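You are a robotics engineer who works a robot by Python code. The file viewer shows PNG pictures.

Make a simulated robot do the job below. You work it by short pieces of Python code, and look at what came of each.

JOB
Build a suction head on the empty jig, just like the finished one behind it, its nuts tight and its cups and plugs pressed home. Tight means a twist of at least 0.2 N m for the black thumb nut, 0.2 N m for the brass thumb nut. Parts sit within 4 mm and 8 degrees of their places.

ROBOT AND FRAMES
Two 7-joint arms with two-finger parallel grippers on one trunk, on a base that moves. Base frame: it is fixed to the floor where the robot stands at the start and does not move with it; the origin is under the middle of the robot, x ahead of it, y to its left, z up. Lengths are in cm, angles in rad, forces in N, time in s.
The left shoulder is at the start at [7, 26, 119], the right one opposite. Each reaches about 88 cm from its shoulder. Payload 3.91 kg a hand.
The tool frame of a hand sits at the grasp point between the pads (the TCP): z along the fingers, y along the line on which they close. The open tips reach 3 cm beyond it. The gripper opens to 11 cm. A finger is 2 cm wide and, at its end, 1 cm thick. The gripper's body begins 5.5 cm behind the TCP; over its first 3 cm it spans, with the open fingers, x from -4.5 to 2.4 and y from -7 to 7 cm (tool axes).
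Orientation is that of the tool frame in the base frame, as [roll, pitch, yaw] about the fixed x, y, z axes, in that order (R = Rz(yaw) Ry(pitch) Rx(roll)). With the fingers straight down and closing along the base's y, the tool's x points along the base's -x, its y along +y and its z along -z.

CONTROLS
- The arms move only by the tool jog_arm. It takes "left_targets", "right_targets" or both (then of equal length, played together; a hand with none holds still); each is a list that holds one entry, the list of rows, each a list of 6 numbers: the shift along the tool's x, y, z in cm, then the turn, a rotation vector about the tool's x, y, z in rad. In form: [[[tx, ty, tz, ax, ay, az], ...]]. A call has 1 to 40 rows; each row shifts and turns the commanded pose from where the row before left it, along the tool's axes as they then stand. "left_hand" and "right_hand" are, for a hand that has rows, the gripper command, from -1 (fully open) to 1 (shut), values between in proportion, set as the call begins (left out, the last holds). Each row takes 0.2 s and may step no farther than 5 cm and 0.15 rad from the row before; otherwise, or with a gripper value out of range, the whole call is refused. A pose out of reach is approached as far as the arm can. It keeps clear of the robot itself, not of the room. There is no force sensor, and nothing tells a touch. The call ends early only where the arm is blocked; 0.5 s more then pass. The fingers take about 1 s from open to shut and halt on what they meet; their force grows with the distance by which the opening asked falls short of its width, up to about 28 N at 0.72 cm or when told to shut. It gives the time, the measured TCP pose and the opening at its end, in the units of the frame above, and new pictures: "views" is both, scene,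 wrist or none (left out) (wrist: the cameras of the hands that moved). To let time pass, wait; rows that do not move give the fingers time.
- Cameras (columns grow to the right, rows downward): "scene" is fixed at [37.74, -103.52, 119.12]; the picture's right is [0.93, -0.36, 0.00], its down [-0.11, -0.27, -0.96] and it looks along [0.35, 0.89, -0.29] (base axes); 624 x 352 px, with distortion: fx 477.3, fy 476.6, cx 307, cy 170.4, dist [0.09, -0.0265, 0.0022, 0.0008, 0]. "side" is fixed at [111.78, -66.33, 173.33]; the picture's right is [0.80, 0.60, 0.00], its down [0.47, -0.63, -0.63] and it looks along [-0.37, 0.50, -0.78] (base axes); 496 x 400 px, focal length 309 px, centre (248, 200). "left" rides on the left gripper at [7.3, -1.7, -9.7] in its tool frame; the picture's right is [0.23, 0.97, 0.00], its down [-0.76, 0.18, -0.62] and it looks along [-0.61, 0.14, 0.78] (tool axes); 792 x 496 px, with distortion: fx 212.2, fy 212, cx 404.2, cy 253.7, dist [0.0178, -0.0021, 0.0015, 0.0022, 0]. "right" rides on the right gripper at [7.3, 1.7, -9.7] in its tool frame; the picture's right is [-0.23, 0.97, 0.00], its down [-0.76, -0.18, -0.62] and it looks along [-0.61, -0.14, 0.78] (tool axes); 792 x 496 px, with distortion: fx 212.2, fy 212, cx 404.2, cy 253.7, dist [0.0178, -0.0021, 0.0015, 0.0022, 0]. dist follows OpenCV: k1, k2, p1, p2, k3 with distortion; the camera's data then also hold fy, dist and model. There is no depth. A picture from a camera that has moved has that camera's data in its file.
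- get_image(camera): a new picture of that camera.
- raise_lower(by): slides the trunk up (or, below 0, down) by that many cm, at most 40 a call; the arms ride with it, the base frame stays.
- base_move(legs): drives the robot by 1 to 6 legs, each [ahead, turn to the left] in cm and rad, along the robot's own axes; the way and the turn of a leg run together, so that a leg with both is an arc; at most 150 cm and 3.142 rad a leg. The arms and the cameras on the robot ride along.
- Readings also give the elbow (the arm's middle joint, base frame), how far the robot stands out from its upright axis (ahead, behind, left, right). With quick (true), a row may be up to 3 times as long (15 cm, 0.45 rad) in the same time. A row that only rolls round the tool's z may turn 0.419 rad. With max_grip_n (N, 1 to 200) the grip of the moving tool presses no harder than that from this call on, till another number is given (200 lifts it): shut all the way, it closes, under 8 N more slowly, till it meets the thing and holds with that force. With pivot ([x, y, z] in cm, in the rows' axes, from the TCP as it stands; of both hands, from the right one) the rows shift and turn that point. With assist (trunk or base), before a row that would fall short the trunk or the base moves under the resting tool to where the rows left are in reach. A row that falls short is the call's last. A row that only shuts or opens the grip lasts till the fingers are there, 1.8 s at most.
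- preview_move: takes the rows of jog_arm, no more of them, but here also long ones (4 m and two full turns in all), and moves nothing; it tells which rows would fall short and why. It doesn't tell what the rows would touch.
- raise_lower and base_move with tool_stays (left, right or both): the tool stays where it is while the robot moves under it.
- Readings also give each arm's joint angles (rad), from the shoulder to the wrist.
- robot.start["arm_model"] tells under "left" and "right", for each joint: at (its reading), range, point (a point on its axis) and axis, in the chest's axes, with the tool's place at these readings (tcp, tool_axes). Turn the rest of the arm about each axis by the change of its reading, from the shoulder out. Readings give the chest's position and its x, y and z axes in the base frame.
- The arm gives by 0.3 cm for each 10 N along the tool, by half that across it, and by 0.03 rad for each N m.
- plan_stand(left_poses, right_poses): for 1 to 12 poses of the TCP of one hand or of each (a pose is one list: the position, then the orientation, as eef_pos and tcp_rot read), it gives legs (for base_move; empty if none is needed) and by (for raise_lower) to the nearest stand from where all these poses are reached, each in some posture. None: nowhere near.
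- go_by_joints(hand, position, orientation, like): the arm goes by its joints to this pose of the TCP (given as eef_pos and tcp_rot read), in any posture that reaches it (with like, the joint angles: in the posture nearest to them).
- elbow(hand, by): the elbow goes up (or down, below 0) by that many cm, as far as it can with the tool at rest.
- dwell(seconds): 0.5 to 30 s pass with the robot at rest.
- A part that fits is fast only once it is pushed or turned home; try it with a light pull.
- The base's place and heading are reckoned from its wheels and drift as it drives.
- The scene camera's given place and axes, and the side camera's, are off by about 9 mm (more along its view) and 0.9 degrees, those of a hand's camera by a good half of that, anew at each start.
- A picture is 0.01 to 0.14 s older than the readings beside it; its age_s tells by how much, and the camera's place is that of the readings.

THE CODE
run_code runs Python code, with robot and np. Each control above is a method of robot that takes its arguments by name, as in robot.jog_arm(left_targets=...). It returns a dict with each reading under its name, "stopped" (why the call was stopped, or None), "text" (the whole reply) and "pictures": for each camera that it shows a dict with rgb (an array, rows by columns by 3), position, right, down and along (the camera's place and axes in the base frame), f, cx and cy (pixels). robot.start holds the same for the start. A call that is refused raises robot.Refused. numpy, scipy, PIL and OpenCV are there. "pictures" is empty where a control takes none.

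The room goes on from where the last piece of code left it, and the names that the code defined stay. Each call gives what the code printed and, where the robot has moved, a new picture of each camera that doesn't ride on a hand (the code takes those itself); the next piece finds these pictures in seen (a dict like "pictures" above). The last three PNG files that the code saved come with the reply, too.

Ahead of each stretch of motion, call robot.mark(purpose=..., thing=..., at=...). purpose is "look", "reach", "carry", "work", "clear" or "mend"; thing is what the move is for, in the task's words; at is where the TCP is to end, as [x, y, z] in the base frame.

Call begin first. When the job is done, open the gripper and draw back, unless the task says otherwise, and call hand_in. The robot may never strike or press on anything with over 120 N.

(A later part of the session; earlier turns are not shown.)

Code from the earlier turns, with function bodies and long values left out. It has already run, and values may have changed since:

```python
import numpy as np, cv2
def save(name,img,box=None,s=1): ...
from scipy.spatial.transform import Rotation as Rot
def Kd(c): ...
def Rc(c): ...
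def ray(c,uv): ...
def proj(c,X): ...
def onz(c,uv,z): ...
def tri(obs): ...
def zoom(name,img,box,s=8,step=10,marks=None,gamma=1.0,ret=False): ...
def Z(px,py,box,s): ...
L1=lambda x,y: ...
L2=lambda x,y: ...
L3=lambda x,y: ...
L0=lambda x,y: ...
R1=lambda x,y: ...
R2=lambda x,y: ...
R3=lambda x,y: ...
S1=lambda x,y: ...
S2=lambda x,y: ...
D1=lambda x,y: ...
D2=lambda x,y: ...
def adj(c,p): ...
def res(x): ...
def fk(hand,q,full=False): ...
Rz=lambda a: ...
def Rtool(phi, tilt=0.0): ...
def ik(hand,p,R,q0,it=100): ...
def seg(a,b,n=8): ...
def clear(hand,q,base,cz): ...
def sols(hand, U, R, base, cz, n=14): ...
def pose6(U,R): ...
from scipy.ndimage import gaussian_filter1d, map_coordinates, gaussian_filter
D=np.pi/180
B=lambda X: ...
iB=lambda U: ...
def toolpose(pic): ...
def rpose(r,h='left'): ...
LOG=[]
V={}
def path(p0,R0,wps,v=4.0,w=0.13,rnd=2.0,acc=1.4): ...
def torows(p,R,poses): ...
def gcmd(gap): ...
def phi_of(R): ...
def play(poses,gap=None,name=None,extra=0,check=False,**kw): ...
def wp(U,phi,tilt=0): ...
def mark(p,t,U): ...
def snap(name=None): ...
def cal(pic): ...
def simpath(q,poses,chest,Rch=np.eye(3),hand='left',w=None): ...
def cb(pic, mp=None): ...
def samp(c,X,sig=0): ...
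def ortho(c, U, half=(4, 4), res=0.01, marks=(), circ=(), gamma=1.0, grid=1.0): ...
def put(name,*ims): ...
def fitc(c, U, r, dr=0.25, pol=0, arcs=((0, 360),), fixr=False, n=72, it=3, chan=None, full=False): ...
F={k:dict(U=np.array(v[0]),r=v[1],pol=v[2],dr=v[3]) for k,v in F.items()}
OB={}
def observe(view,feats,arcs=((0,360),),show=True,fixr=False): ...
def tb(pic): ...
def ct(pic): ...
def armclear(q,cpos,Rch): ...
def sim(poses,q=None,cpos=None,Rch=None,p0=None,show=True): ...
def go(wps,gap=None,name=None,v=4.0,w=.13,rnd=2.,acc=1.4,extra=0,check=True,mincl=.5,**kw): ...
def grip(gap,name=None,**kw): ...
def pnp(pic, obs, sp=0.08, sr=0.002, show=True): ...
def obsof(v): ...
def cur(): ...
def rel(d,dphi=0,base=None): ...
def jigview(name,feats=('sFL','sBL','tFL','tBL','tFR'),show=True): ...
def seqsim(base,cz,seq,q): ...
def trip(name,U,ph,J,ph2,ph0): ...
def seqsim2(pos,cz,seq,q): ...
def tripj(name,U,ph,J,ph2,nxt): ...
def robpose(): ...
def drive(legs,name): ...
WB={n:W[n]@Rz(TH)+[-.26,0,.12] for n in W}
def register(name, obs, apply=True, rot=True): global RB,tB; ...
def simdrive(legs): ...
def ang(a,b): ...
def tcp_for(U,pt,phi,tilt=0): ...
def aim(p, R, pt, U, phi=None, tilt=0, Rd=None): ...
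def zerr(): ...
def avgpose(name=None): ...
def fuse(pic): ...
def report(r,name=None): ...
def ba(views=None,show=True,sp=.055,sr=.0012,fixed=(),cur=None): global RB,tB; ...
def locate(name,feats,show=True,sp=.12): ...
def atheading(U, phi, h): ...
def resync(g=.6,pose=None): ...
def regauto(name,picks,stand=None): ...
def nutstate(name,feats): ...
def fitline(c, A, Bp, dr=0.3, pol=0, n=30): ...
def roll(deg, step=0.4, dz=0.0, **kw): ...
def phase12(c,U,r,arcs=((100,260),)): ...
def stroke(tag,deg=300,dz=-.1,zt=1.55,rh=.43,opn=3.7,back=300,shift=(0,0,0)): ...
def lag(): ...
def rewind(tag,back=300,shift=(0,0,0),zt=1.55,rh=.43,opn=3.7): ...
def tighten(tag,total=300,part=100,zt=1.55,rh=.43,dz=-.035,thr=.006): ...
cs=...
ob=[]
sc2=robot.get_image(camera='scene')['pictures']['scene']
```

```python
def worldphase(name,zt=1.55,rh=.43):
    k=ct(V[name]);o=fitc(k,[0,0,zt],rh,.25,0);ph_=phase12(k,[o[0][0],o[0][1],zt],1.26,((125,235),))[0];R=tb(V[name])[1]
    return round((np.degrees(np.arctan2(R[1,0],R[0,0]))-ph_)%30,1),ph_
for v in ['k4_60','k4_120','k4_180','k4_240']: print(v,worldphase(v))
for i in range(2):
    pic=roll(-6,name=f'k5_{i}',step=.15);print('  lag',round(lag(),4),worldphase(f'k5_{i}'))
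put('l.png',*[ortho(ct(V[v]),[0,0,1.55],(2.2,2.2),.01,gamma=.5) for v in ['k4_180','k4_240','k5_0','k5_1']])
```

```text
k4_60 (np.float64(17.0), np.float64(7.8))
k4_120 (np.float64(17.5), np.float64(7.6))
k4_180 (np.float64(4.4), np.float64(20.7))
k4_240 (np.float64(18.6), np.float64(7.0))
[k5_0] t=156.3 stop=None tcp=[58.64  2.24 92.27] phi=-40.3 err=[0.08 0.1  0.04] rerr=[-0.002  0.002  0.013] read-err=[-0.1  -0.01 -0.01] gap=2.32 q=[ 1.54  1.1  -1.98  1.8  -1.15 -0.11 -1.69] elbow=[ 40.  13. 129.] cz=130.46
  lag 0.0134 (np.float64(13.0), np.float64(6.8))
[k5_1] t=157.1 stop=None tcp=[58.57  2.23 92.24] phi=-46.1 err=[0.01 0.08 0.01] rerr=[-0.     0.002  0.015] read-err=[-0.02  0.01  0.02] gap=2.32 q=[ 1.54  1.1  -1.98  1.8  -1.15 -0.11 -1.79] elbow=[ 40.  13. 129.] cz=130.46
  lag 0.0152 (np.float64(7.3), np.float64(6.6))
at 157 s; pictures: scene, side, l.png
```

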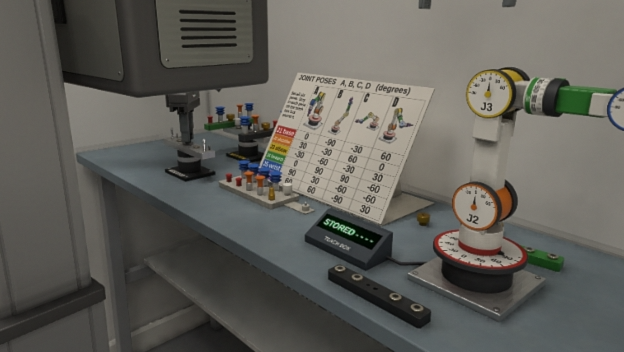

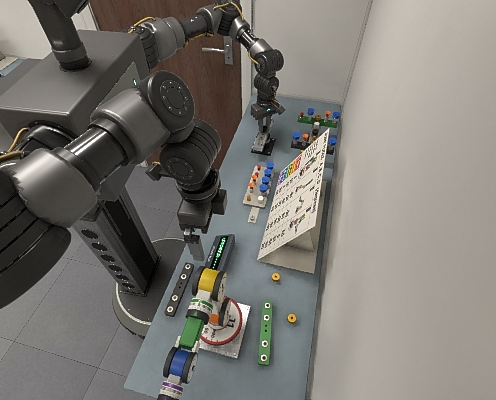

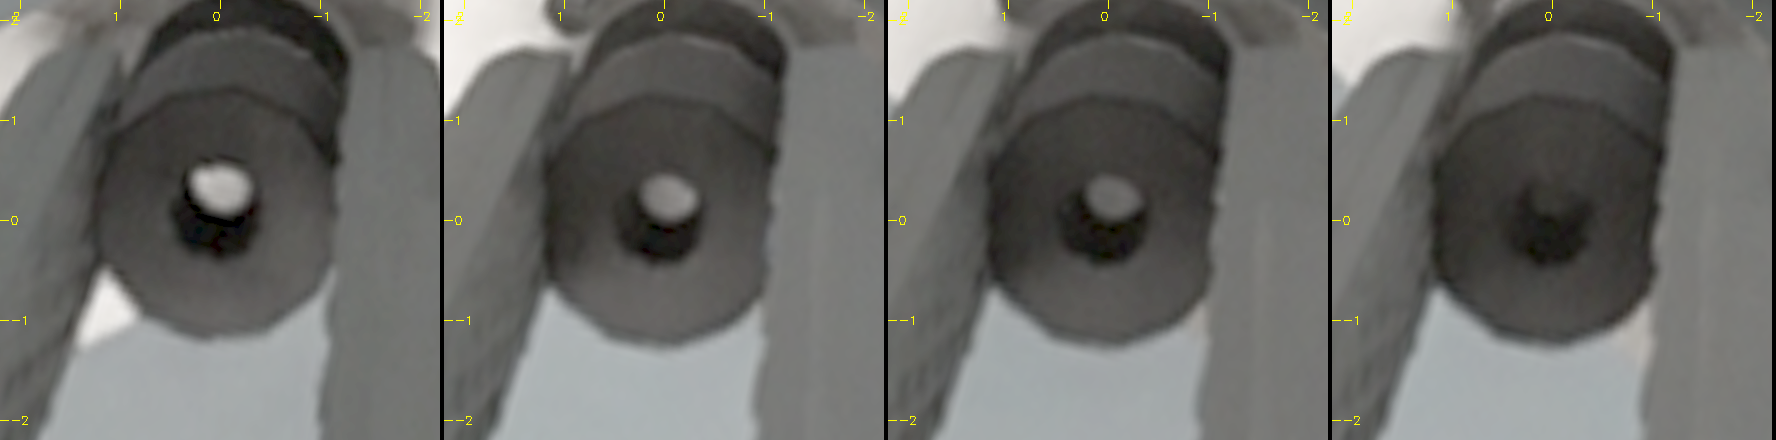

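```python
mark('clear','black thumb nut',[58.6,2.2,98])
pic=grip(4.4,'k6');resync(.5)
pic=go([rel([0,0,3]),rel([0,-3,6.5],25)],name='k7',v=3)
c2,p,R=locate('k7',['sBR','sBL','tFR','tFL'])
save('l.png',pic,s=2)
put('r.png',ortho(c2,[58.6,2.2,88.1],(4,13),.016))
a,b,e=fitline(c2,[56.5,-7,88.1],[56.6,11,88.1],.5);print(a,b,e,ang(a,b))
```

```text
[k6] t=157.9 stop=None tcp=[58.7   2.19 92.08] phi=-47.0 err=[ 0.14  0.04 -0.15] rerr=[-0.001  0.003 -0.   ] read-err=[-0.14  0.07  0.16] gap=4.44 q=[ 1.54  1.1  -1.98  1.8  -1.15 -0.11 -1.8 ] elbow=[ 40.  13. 129.] cz=130.46
sim ok clear toy,card,back,side [61.8 16.1 22.8 26.3] q [ 1.66  1.1  -1.91  1.96 -1.32 -0.05 -1.2 ] elbow [ 41.  13. 131.] limit margin [1.3  1.45 0.59 0.55 0.14 1.91 1.21] dq 0.04
[k7] t=159.8 stop=None tcp=[58.56 -0.82 98.64] phi=-22.2 err=[-0.04 -0.   -0.05] rerr=[ 0.001 -0.003 -0.004] read-err=[-0.03 -0.04  0.05] gap=4.44 q=[ 1.73  1.09 -2.    1.98 -1.28 -0.05 -1.19] elbow=[ 41.  13. 132.] cz=130.42
pnp [-0.027 -0.006  0.045 -0.     0.     0.   ] res [[0.0, -0.0], [-0.1, 0.2], [-0.1, -0.0], [1.0, -0.0]] tool [58.521 -0.812 98.63 ] phi -22.19 z axis [ 0.003  0.    -1.   ]
[56.327 -6.999 88.1  ] [56.823 10.999 88.1  ] 0.017 88.42215698136637
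at 160 s; pictures: scene, side, l.png, r.png
```

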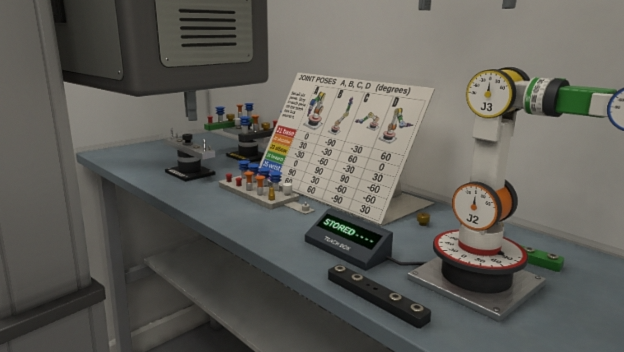

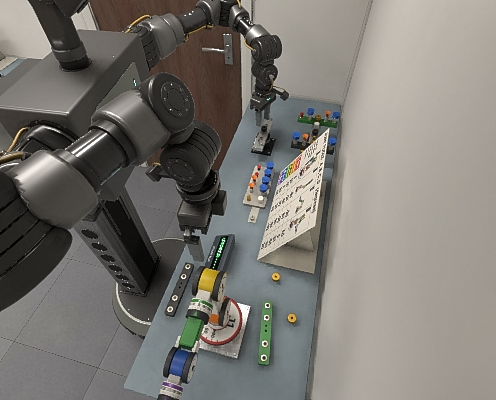

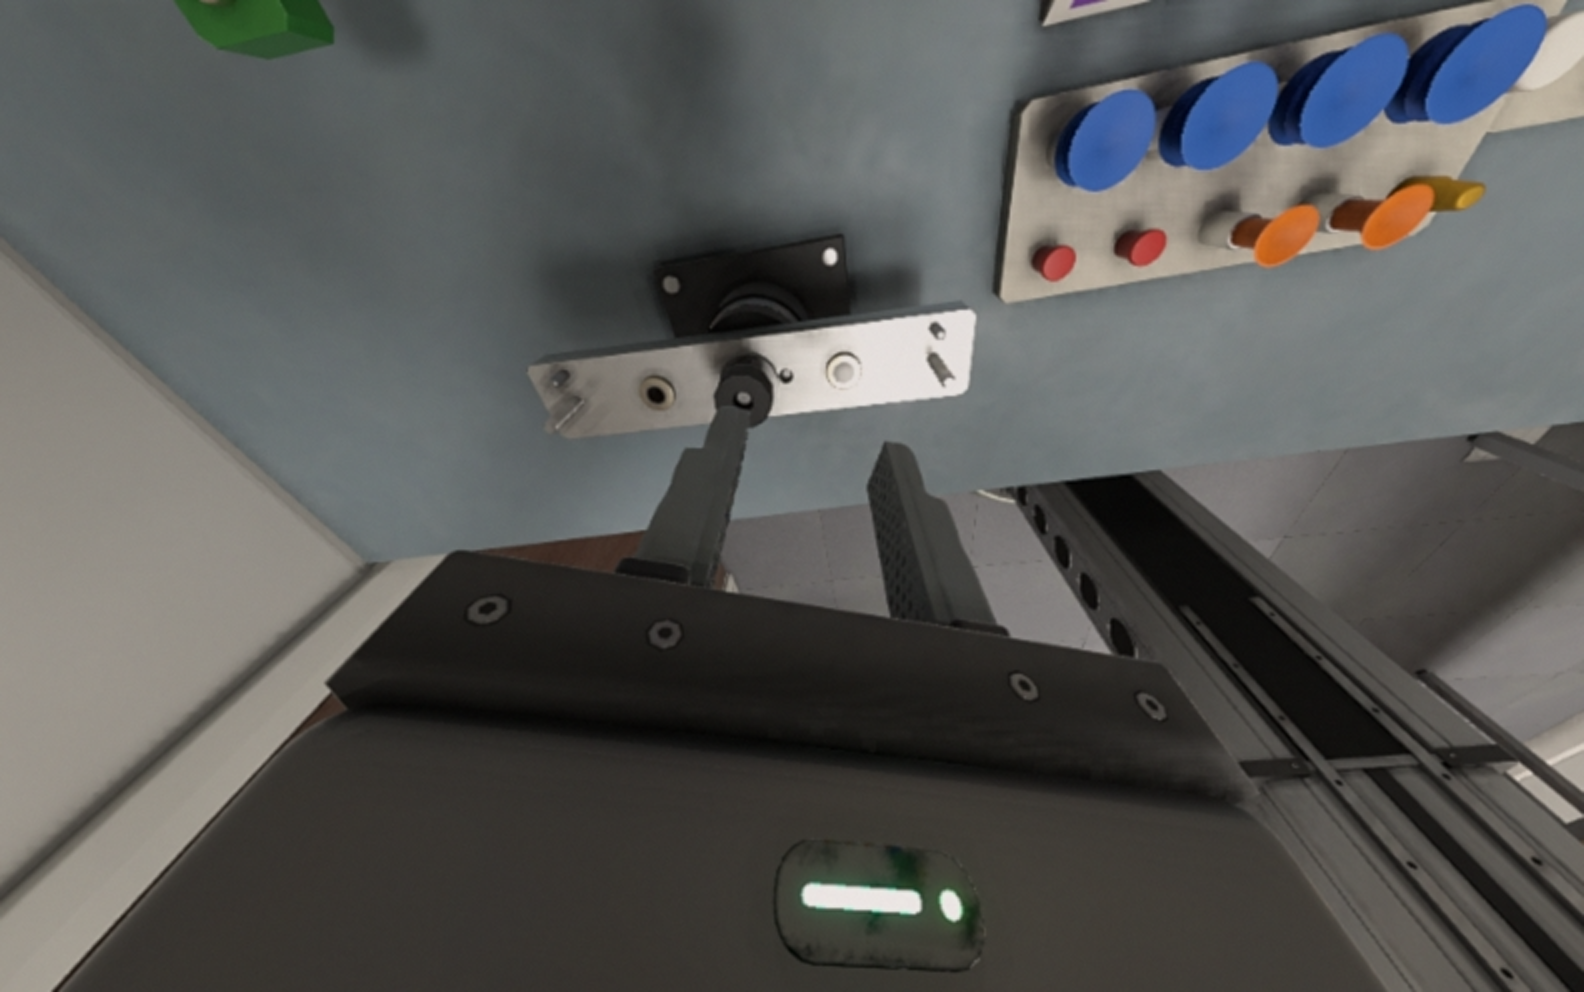

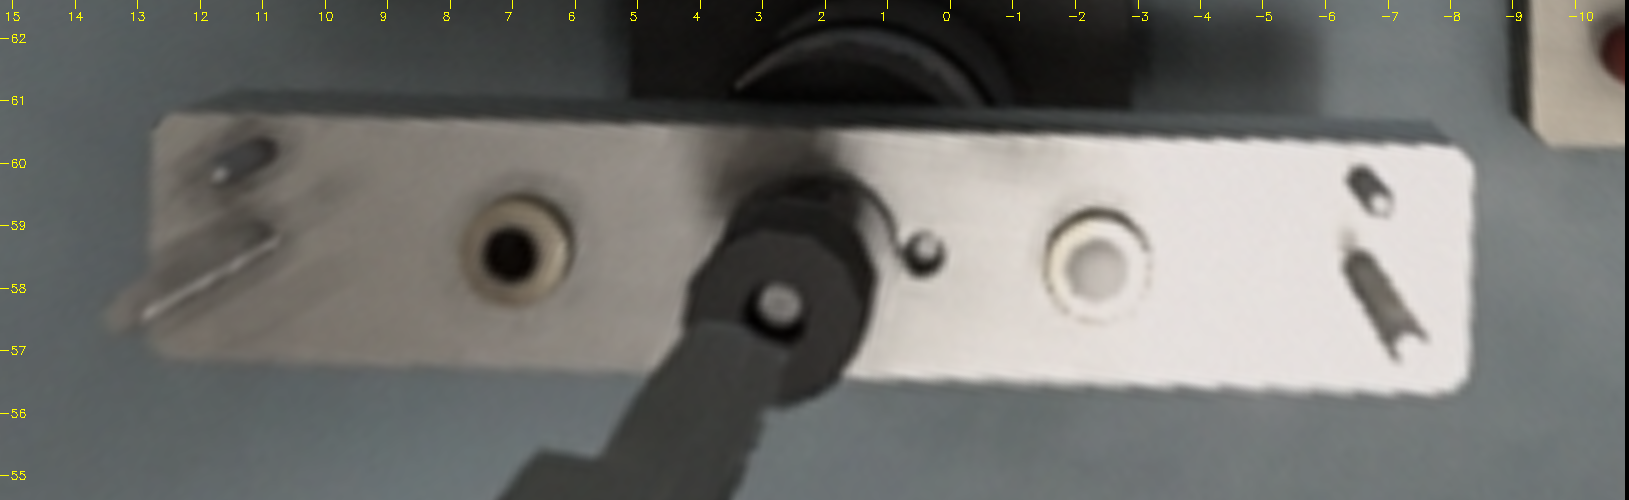

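```python
def edgepts(c,A,Bp,dr=.25,n=25):
    A=np.array(A,float);Bp=np.array(Bp,float);d=(Bp-A)/np.linalg.norm(Bp-A);nr=np.array([-d[1],d[0],0]);t=np.linspace(0,1,n);ds=np.linspace(-dr,dr,41)
    X=A+t[:,None,None]*(Bp-A)+ds[None,:,None]*nr;I=samp(c,X)
    g=np.linalg.norm(gaussian_filter1d(I,1.5,axis=1,order=1,mode='nearest'),axis=2)
    j=np.clip(g.argmax(1),1,39);i=np.arange(n);a,b,cc=g[i,j-1],g[i,j],g[i,j+1]
    o=ds[j]+np.clip(.5*(a-cc)/np.minimum(a-2*b+cc,-1e-9),-1,1)*(ds[1]-ds[0])
    return A+t[:,None]*(Bp-A)+o[:,None]*nr
BM=dict(c=np.array([58.57,2.22]),psi=-1.55*D)
def bm(x,y,z): return np.r_[BM['c']+Rz(BM['psi'])[:2,:2]@[x,y],z]
for v in ['k6','k7']:
    c2=locate(v,['sBR','sBL'],show=True)[0]
    print(v,'kL',fitc(c2,bm(0,4.6,88.5),.44,.2,1),'kR',fitc(c2,bm(0,-4.6,88.5),.44,.15,1))
    for nm,A,Bp in [('front',bm(-2,-9,88.1),bm(-2,-3,88.1)),('back',bm(2,-9,88.1),bm(2,-3,88.1)),('backL',bm(2,3,88.1),bm(2,9,88.1)),('endR',bm(-1.4,-10.5,88.1),bm(1.4,-10.5,88.1)),('endL',bm(-.8,10.5,88.1),bm(1.4,10.5,88.1))]:
        a,b,e=fitline(c2,A,Bp,.25);print('  ',nm,(Rz(-BM['psi'])[:2,:2]@(a[:2]-BM['c'])).round(3),(Rz(-BM['psi'])[:2,:2]@(b[:2]-BM['c'])).round(3),e)
k=ct(V['bm4']);print('held: tip',fitc(k,[8.77,.03,-1.235],.22,.12,-1),'pin',fitc(k,[8.77,-1.37,.57],.14,.1,-1),'socket',fitc(k,[4.6,.03,1.32],.44,.2,1),fitc(k,[-4.6,.03,1.32],.44,.2,1))
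put('l.png',*[ortho(locate(v,[],show=False)[0],bm(0,-8.8,91.06),(2.2,2.2),.008,marks=[bm(0,-8.8,91.06),bm(1.4,-8.8,89.25),bm(0,-8.8,88.1),bm(1.4,-8.8,88.1)],gamma=1.3) for v in ['k6','k7']],ortho(c2,bm(0,8.8,91.06),(2.2,2.2),.008,marks=[bm(0,8.8,91.06),bm(1.4,8.8,89.25),bm(0,8.8,88.1),bm(1.4,8.8,88.1)]))
```

```text
pnp [-0.039  0.03   0.017 -0.     0.    -0.001] res [[-0.1, -0.1], [0.1, 0.2]] tool [58.618  2.27  92.168] phi -46.91 z axis [-0.002 -0.001 -1.   ]
k6 kL (array([58.693,  6.843, 88.5  ]), np.float64(0.476), 0.018) kR (array([58.394, -2.331, 88.5  ]), np.float64(0.461), 0.006)
   front [-1.968 -9.   ] [-1.986 -3.   ] 0.003
   back [ 1.97 -9.  ] [ 1.984 -3.   ] 0.003
   backL [1.979 3.   ] [1.976 9.   ] 0.007
   endR [ -1.4   -10.535] [  1.4   -10.534] 0.005
   endL [-0.8   10.568] [ 1.4   10.565] 0.013
pnp [-0.027 -0.006  0.045 -0.     0.     0.   ] res [[0.0, -0.0], [-0.1, 0.2], [-0.1, -0.0], [1.0, -0.0]] tool [58.521 -0.812 98.63 ] phi -22.19 z axis [ 0.003  0.    -1.   ]
k7 kL (array([58.665,  6.854, 88.5  ]), np.float64(0.429), 0.005) kR (array([58.43 , -2.336, 88.5  ]), np.float64(0.489), 0.004)
   front [-1.999 -9.   ] [-1.981 -3.   ] 0.013
   back [ 1.983 -9.   ] [ 1.983 -3.   ] 0.008
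   backL [1.971 3.   ] [1.97 9.  ] 0.008
   endR [ -1.4   -10.574] [  1.4   -10.542] 0.009
   endL [-0.8   10.585] [ 1.4  10.59] 0.01
held: tip (array([ 8.767,  0.043, -1.235]), np.float64(0.204), 0.002) pin (array([ 8.766, -1.331,  0.57 ]), np.float64(0.126), 0.005) socket (array([4.564, 0.049, 1.32 ]), np.float64(0.449), 0.006) (array([-4.672,  0.025,  1.32 ]), np.float64(0.466), 0.006)
at 160 s; pictures: l.png
```

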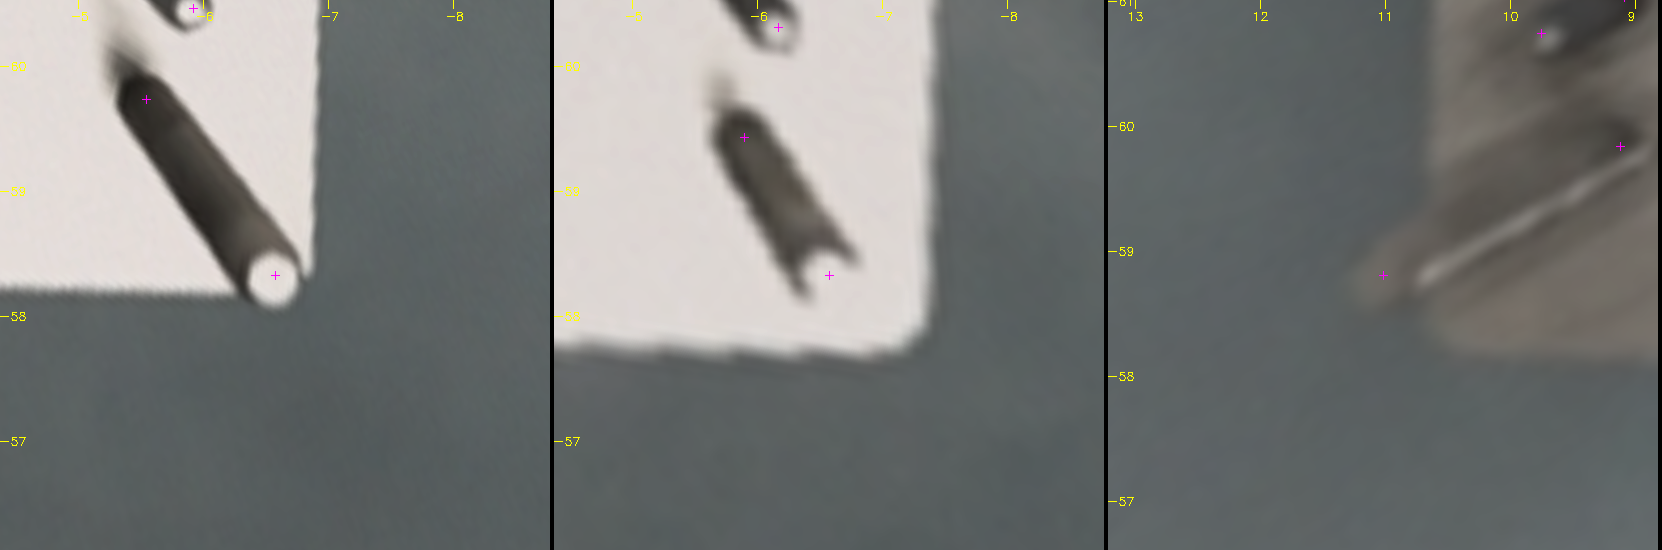

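```python
BM['c']=np.array([58.56,2.24])
F['kL']['U']=bm(0,4.6,88.5);F['kR']['U']=bm(0,-4.6,88.5)
resync(.6)
mark('reach','black bar',[48.2,-70.5,83.2])
pic=go([atheading([48.3,-70.5,94],-90,-45)],name='bb0',gap=4.8)
resync(.6)
pic=drive([[0,float(-45*D-robpose()[2])]],'bb1');resync(.8)
save('l.png',pic,s=2)
```

```text
sim ok clear toy,card,back,side [27.2 14.2 22.9 27. ] q [ 1.52  0.05 -1.9   2.04 -1.29 -0.19 -0.39] elbow [ 62. -19. 128.] limit margin [1.25 0.45 0.57 0.3  0.18 1.8  1.84] dq 0.11
[bb0] t=162.9 stop=None tcp=[ 55.52 -39.99  94.09] phi=-39.1 err=[ 0.17 -0.08  0.09] rerr=[0.003 0.004 0.009] read-err=[-0.17 -0.03 -0.02] gap=4.82 q=[ 1.57  0.04 -1.94  2.05 -1.24 -0.16 -0.37] elbow=[ 62. -19. 129.] cz=130.0
end 19.5 -47.8 -45.0 left clear [ 2.9 14.6 14.8 59.8] right clear [ 5.3 28.4 22.6]
[bb1] t=165.8 stop=None tcp=[ 48.08 -71.15  94.08] phi=-91.1 err=[ 0.06 -0.12  0.04] rerr=[ 0.002  0.002 -0.006] read-err=[-0.04  0.08  0.11] gap=4.82 q=[ 1.57  0.04 -1.94  2.05 -1.24 -0.16 -0.38] elbow=[ 69. -63. 129.] cz=130.0
[35.79, -37.79, -0.404] [ 19.507 -47.793  -0.804]
at 166 s; pictures: scene, side, l.png
```

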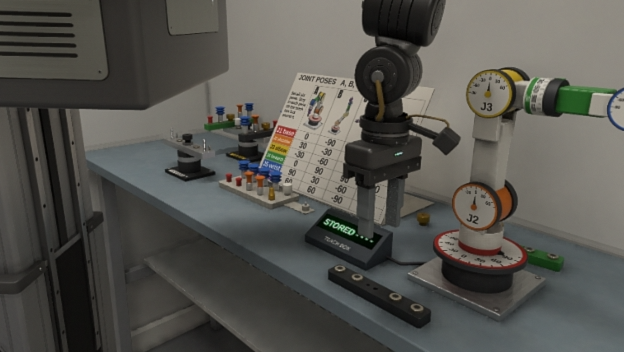

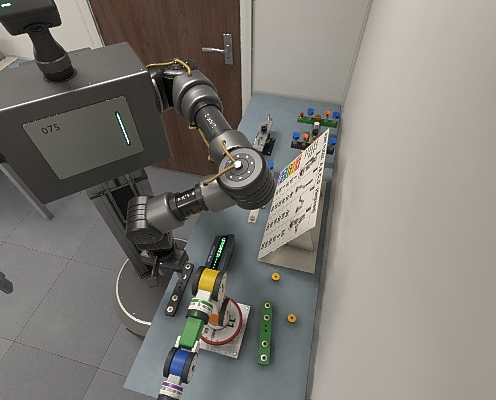

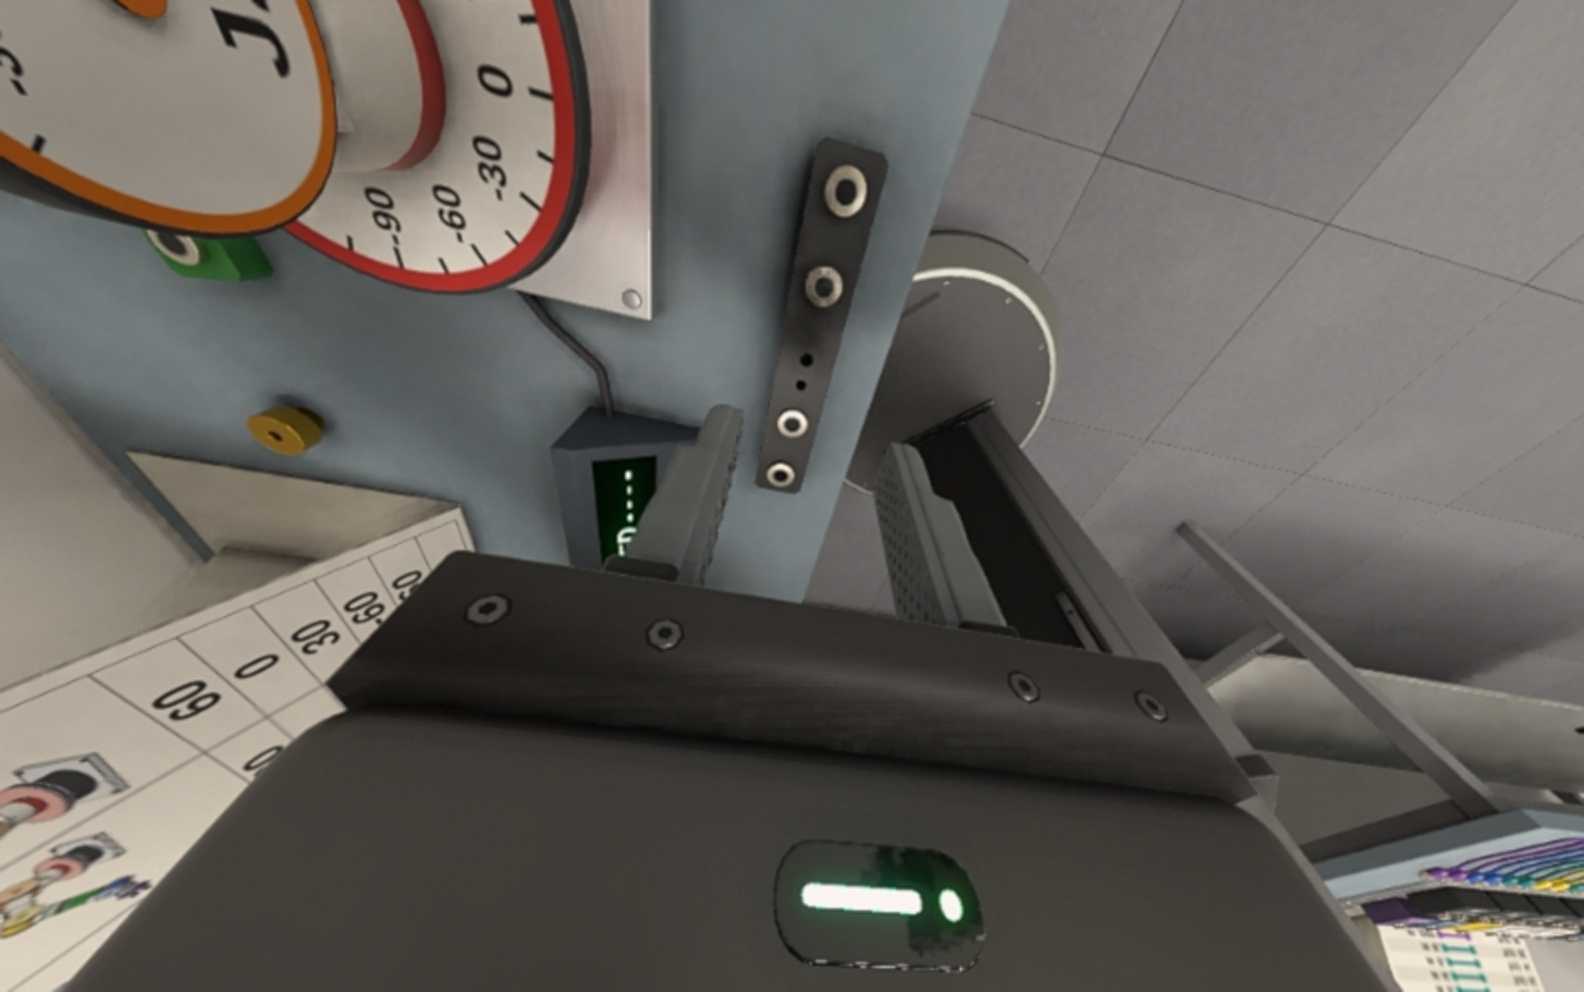

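```python
import inspect
for k,v in F.items(): print(k,{a:(np.round(b,2).tolist() if hasattr(b,'__len__') else b) for a,b in v.items()})
for k,v in WB.items(): print(k,np.round(v,2).tolist(),end='; ')
save('a.png',V['bb1'],s=2)
```

```text
sFL {'U': [54.98, 6.8, 81.06], 'r': 0.42, 'pol': -1, 'dr': 0.2}
sFR {'U': [55.03, -2.39, 81.06], 'r': 0.42, 'pol': -1, 'dr': 0.2}
sBL {'U': [62.19, 6.84, 81.06], 'r': 0.42, 'pol': -1, 'dr': 0.2}
sBR {'U': [62.23, -2.39, 80.99], 'r': 0.42, 'pol': -1, 'dr': 0.2}
boss {'U': [58.61, 2.25, 83.88], 'r': 2.9, 'pol': 0, 'dr': 0.2}
pinB {'U': [60.51, 2.22, 84.87], 'r': 0.24, 'pol': -1, 'dr': 0.15}
pinL {'U': [57.66, 3.86, 84.85], 'r': 0.24, 'pol': -1, 'dr': 0.15}
fl {'U': [60.32, 21.44, 81.07], 'r': 2.8, 'pol': -1, 'dr': 0.25}
flh1 {'U': [58.58, 20.65, 81.07], 'r': 0.34, 'pol': 1, 'dr': 0.2}
flh2 {'U': [60.51, 23.34, 81.03], 'r': 0.34, 'pol': 1, 'dr': 0.2}
tFL {'U': [76.44, 9.89, 81.08], 'r': 0.4, 'pol': -1, 'dr': 0.25}
tBL {'U': [83.67, 9.91, 81.05], 'r': 0.4, 'pol': -1, 'dr': 0.25}
tFR {'U': [76.49, 0.68, 81.06], 'r': 0.4, 'pol': -1, 'dr': 0.25}
fl2 {'U': [58.66, 2.2, 85.04], 'r': 2.8, 'pol': -1, 'dr': 0.25}
stud {'U': [58.66, 2.19, 90.05], 'r': 0.28, 'pol': -1, 'dr': 0.15}
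kL {'U': [58.68, 6.84, 88.5], 'r': 0.43, 'pol': 1, 'dr': 0.25}
kR {'U': [58.44, -2.36, 88.5], 'r': 0.43, 'pol': 1, 'dr': 0.25}
wsh {'U': [58.65, 2.22, 88.6], 'r': 1.4, 'pol': 1, 'dr': 0.15}
bm_c [53.77, -31.66, 81.47]; bm_p [53.63, -29.88, 81.45]; bm_sL [53.42, -27.08, 81.84]; bm_sR [54.06, -36.28, 81.83]; red1 [60.35, -13.93, 83.11]; red2 [60.33, -18.12, 83.08]; or1 [60.36, -22.37, 85.52]; or2 [60.36, -26.58, 85.5]; bl1 [65.01, -13.9, 85.53]; bl2 [64.96, -18.1, 85.51]; bl3 [64.95, -22.3, 85.49]; bl4 [64.95, -26.53, 85.44]; white [64.94, -30.8, 83.78]; brassf [60.32, -30.8, 83.96]; greynut [63.67, -38.41, 81.89]; js1 [55.03, -2.39, 81.02]; js2 [62.2, -2.39, 81.07]; jp1 [57.64, 3.86, 84.8]; jp2 [60.5, 2.21, 84.8]; fl_stud [60.24, 21.31, 86.3]; fl_pin [62.13, 21.29, 83.83]; ss1 [76.46, 0.61, 81.07]; s_red1 [72.83, 14.01, 92.13]; s_bl1 [72.94, -3.62, 94.39]; s_or1 [76.56, -3.62, 94.41]; s_nut1 [80.19, -3.59, 91.88]; s_red2 [83.67, -3.57, 92.14]; s_bl2 [87.22, -3.55, 94.51]; s_white [80.1, 9.82, 91.11]; s_bnut [80.16, 5.22, 90.79]; bb1 [48.2, -63.27, 81.69]; bb2 [48.24, -66.9, 81.68]; bb_p [48.23, -69.07, 81.23]; bb_c [48.21, -70.52, 81.24]; bb3 [48.25, -74.1, 81.64]; bb4 [48.21, -77.74, 81.66]; sp_c [68.0, -63.05, 80.95]; sp_p [67.34, -61.42, 81.08]; bn1 [76.76, -59.51, 81.85]; gb3 [77.75, -80.05, 81.73]; gb4 [78.27, -83.61, 81.66]; gb1 [76.23, -69.26, 81.74]; gb2 [76.71, -72.89, 81.85]; tb1 [57.17, -71.22, 80.9]; tb2 [57.19, -84.51, 80.89]; tb3 [70.29, -84.56, 80.99];
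at 166 s; pictures: a.png
```

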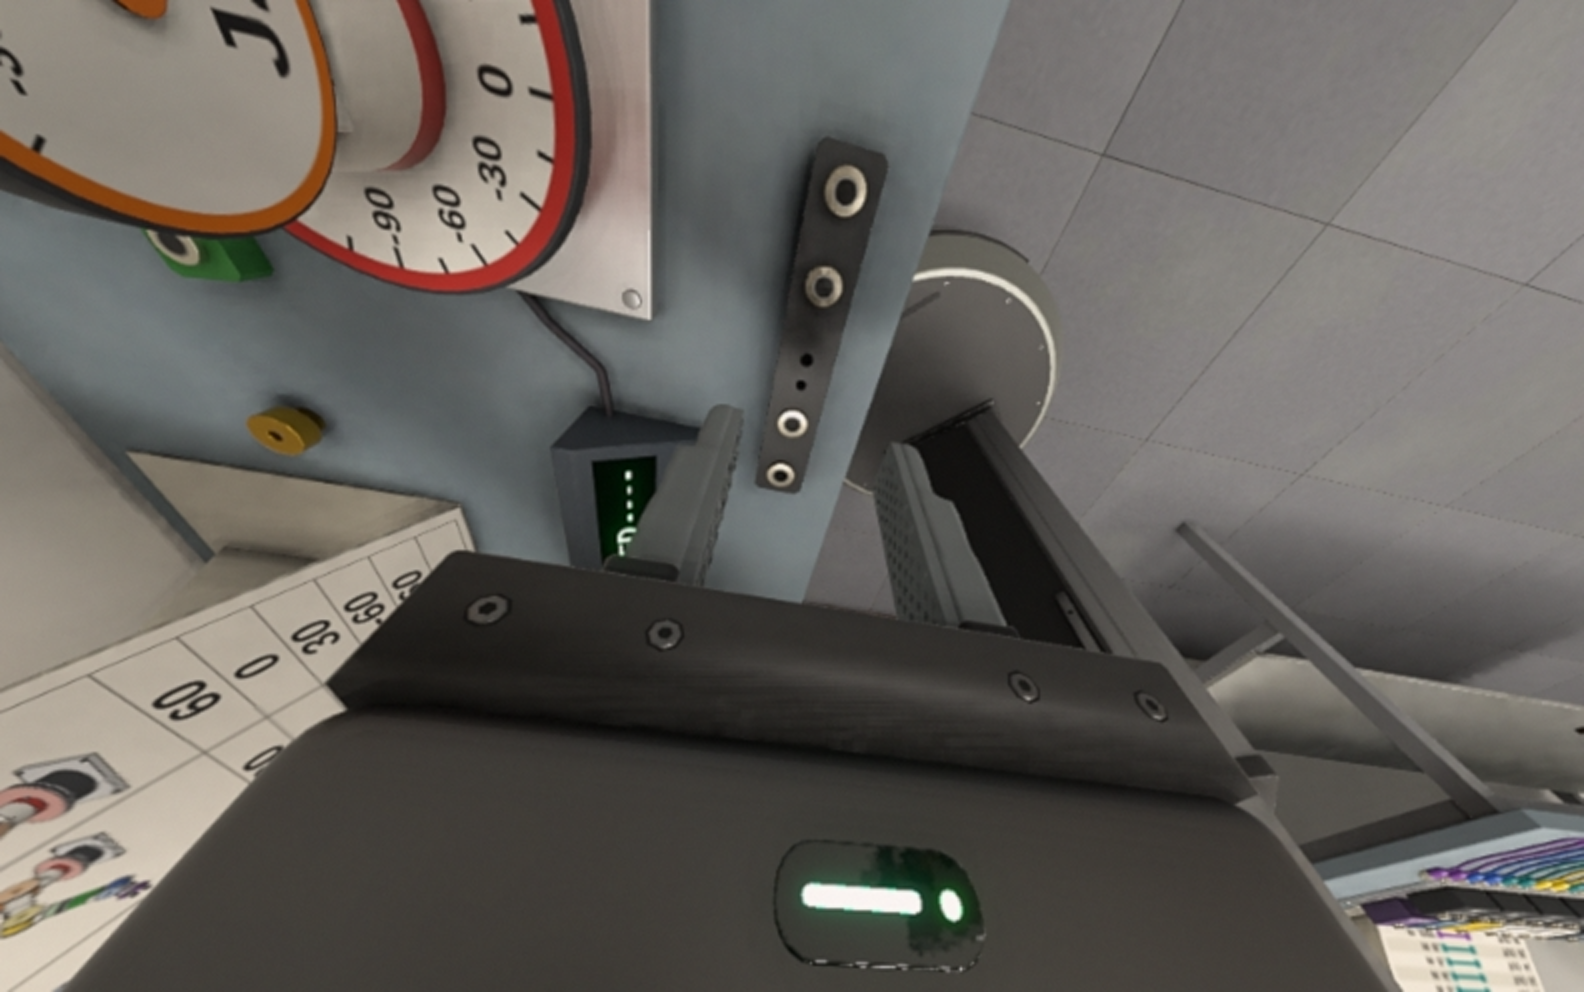

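```python
picks={'bb4':(846,191),'bb3':(823,286),'bb2':(792,423),'bb1':(780,475),'bb_c':(806,359),'bb_p':(801,385),'tb1':(631,298),'bn1':(275,436)}
c=cb(V['bb1'])
for k,p in picks.items():
    print(k,onz(c,L0(*p),WB[k][2]).round(2),np.round(WB[k],2))
print(cur()[0],tb(V['bb1'])[0])
put('a.png',ortho(c,[48.2,-71,81.7],half=(4,11),res=.02))
for k,z,r in [('bb4',81.68,.43),('bb3',81.68,.43),('bb2',81.68,.43),('bb1',81.68,.43),('bb_c',81.25,.32),('bb_p',81.25,.27)]:
    U=onz(c,L0(*picks[k]),z); print(k,fitc(c,U,r,.2,1))
```

```text
bb4 [ 48.14 -78.05  81.66] [ 48.21 -77.74  81.66]
bb3 [ 48.22 -74.41  81.64] [ 48.25 -74.1   81.64]
bb2 [ 48.28 -67.19  81.68] [ 48.24 -66.9   81.68]
bb1 [ 48.32 -63.52  81.69] [ 48.2  -63.27  81.69]
bb_c [ 48.25 -70.78  81.24] [ 48.21 -70.52  81.24]
bb_p [ 48.21 -69.33  81.23] [ 48.23 -69.07  81.23]
tb1 [ 57.28 -71.71  80.9 ] [ 57.17 -71.22  80.9 ]
bn1 [ 77.13 -59.97  81.85] [ 76.76 -59.51  81.85]
[ 48.055 -71.091  94.119] [ 48.064 -71.107  94.137]
bb4 (array([ 48.146, -78.014,  81.68 ]), np.float64(0.439), 0.008)
bb3 (array([ 48.177, -74.391,  81.68 ]), np.float64(0.433), 0.01)
bb2 (array([ 48.275, -67.103,  81.68 ]), np.float64(0.453), 0.004)
bb1 (array([ 48.308, -63.48 ,  81.68 ]), np.float64(0.44), 0.004)
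bb_c (array([ 48.232, -70.74 ,  81.25 ]), np.float64(0.336), 0.005)
bb_p (array([ 48.24 , -69.337,  81.25 ]), np.float64(0.273), 0.005)
at 166 s; pictures: a.png
```

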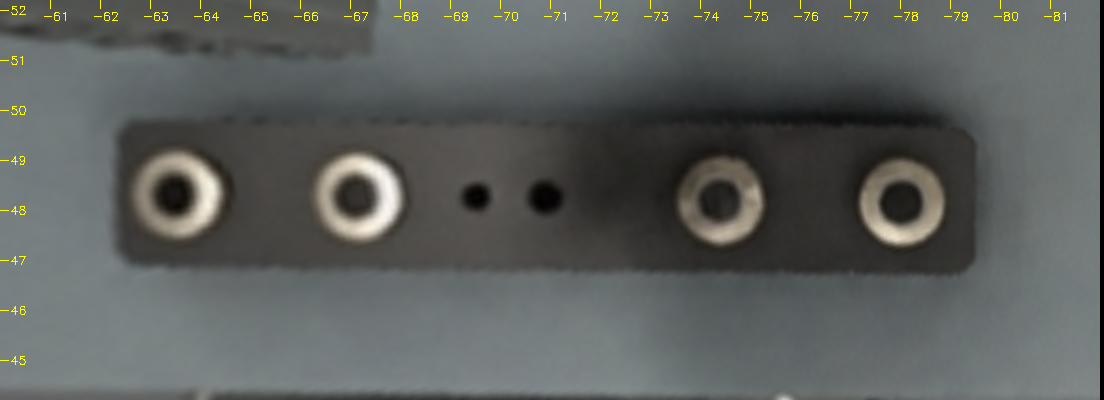

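```python
Ug=tcp_for([48.23,-70.74,83.2],[0,.04,0],-90.64)
mark('reach','black bar',Ug)
pic=go([wp(Ug,-90.64)],name='bb2',v=3.5)
k=ct(pic)
def barintool(name,zt=1.95,sg=1,show=True):
    k=ct(V[name]);out={}
    for n,x,z,r in [('s+2',7.25,zt-.43,.44),('s+1',3.63,zt-.43,.44),('c',0,zt,.33),('p',-1.4*sg,zt,.27),('s-1',-3.63,zt-.43,.44),('s-2',-7.25,zt-.43,.44)]:
        o=fitc(k,[x,.04,z],r,.25,1);out[n]=o[0]
        if show: print(n,o[0].round(3),o[1],o[2])
    return out
o=barintool('bb2')
save('a.png',pic,s=2)
```

```text
sim ok clear toy,card,back,side [ 2.8 17.3 17.1 74.3] q [ 1.35  0.03 -2.09  1.83 -1.11 -0.34 -0.58] elbow [ 67. -62. 120.] limit margin [1.41 0.44 0.48 0.48 0.24 1.67 2.42] dq 0.06
[bb2] t=167.4 stop=None tcp=[ 48.25 -70.83  83.29] phi=-90.7 err=[-0.02 -0.09  0.09] rerr=[ 0.002 -0.004 -0.   ] read-err=[ 0.01 -0.08  0.05] gap=4.82 q=[ 1.33  0.03 -2.08  1.8  -1.12 -0.35 -0.6 ] elbow=[ 67. -62. 120.] cz=130.85
s+2 [7.214 0.114 1.52 ] 0.464 0.008
s+1 [3.564 0.101 1.52 ] 0.444 0.005
c [-0.08   0.094  1.95 ] 0.325 0.008
p [-1.487  0.094  1.95 ] 0.279 0.003
s-1 [-3.739  0.094  1.52 ] 0.431 0.006
s-2 [-7.468  0.026  1.52 ] 0.433 0.03
at 167 s; pictures: scene, side, a.png
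```

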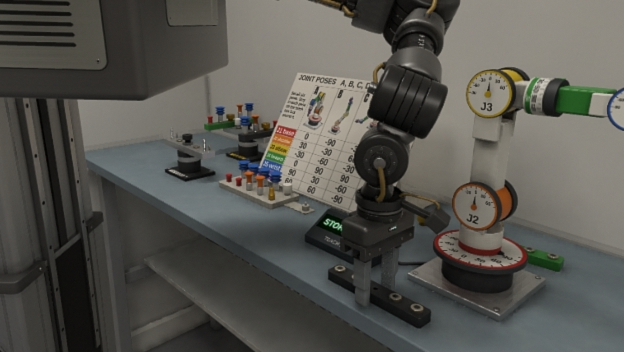

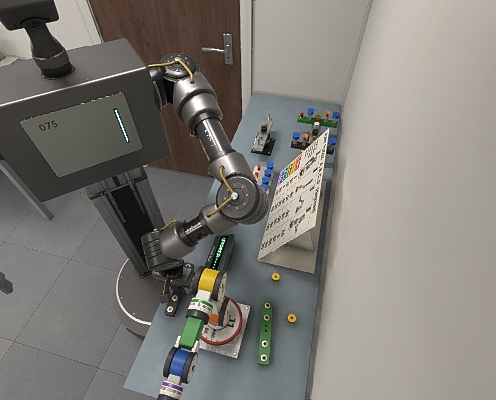

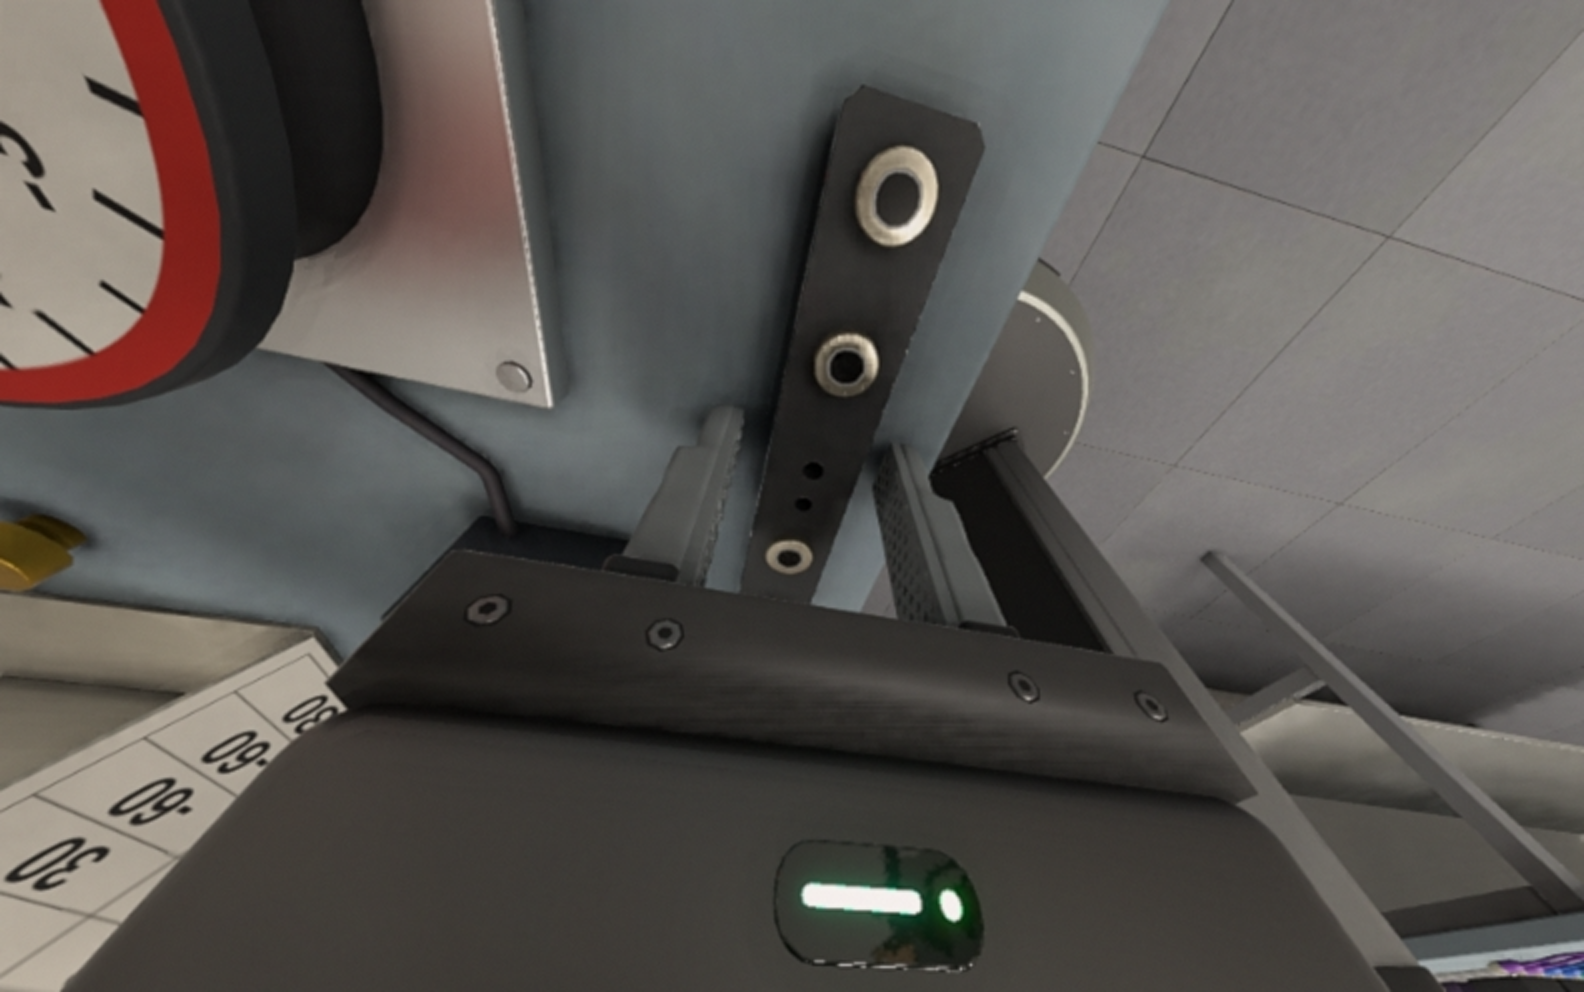

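```python
c1,c2=cb(V['bb1']),cb(V['bb2']);k2=ct(V['bb2'])
for n,kk,z,r in [('s+2','bb4',81.68,.43),('s+1','bb3',81.68,.43),('c','bb_c',81.25,.32),('p','bb_p',81.25,.27),('s-1','bb2',81.68,.43)]:
    U=fitc(c1,onz(c1,L0(*picks[kk]),z),r,.2,1)[0]
    X,e=tri([(c1,proj(c1,U)),(c2,proj(k2,o[n]))]);print(n,X.round(2),e)
pic=grip(0,'bb3')
o=barintool('bb3')
mark('carry','black bar',bm(0,-8.78,91.4))
resync(.4)
pic=go([rel([0,0,3]),rel([2.5,2.5,14.5])],name='bb4')
o=barintool('bb4')
save('a.png',pic,s=2)
```

```text
s+2 [ 48.23 -78.06  82.77] [array([ 0. , -0.4]), array([-0.1,  0.8])]
s+1 [ 48.16 -74.44  81.87] [array([ 0.3, -0.1]), array([-0.6,  0.2])]
c [ 48.21 -70.8   81.4 ] [array([ 0.3, -0. ]), array([-0.5,  0. ])]
p [ 48.22 -69.41  81.42] [array([ 0.3, -0. ]), array([-0.4,  0. ])]
s-1 [ 48.26 -67.22  81.9 ] [array([0.3, 0. ]), array([-0.4, -0. ])]
[bb3] t=168.4 stop=None tcp=[ 48.33 -70.83  83.24] phi=-90.7 err=[ 0.06 -0.09  0.04] rerr=[-0.002  0.003 -0.   ] read-err=[-0.1  -0.1   0.06] gap=2.95 q=[ 1.33  0.04 -2.08  1.8  -1.11 -0.36 -0.6 ] elbow=[ 68. -62. 120.] cz=130.85
s+2 [7.209 0.086 1.52 ] 0.467 0.007
s+1 [3.552 0.071 1.52 ] 0.447 0.005
c [-0.102  0.073  1.95 ] 0.337 0.006
p [-1.556  0.066  1.95 ] 0.274 0.007
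s-1 [-3.806  0.07   1.52 ] 0.438 0.004
s-2 [-7.304  0.039  1.52 ] 0.4 0.012
sim ok clear toy,card,back,side [ 3.  17.6 14.2 74.3] q [ 1.63  0.15 -1.92  2.18 -1.25 -0.15 -0.35] elbow [ 71. -60. 132.] limit margin [1.34 0.44 0.49 0.33 0.21 1.66 2.41] dq 0.09
[bb4] t=170.3 stop=None tcp=[ 50.61 -68.31  97.56] phi=-90.5 err=[-0.17 -0.01 -0.17] rerr=[0.    0.    0.001] read-err=[ 0.09  0.15 -0.02] gap=2.95 q=[ 1.68  0.13 -1.99  2.19 -1.18 -0.14 -0.34] elbow=[ 71. -61. 134.] cz=130.92
s+2 [7.209 0.087 1.52 ] 0.467 0.01
s+1 [3.551 0.07  1.52 ] 0.448 0.005
c [-0.106  0.073  1.95 ] 0.335 0.006
p [-1.556  0.067  1.95 ] 0.274 0.008
s-1 [-3.803  0.068  1.52 ] 0.437 0.004
s-2 [-7.214  0.244  1.52 ] 0.411 0.018
at 170 s; pictures: scene, side, a.png
```

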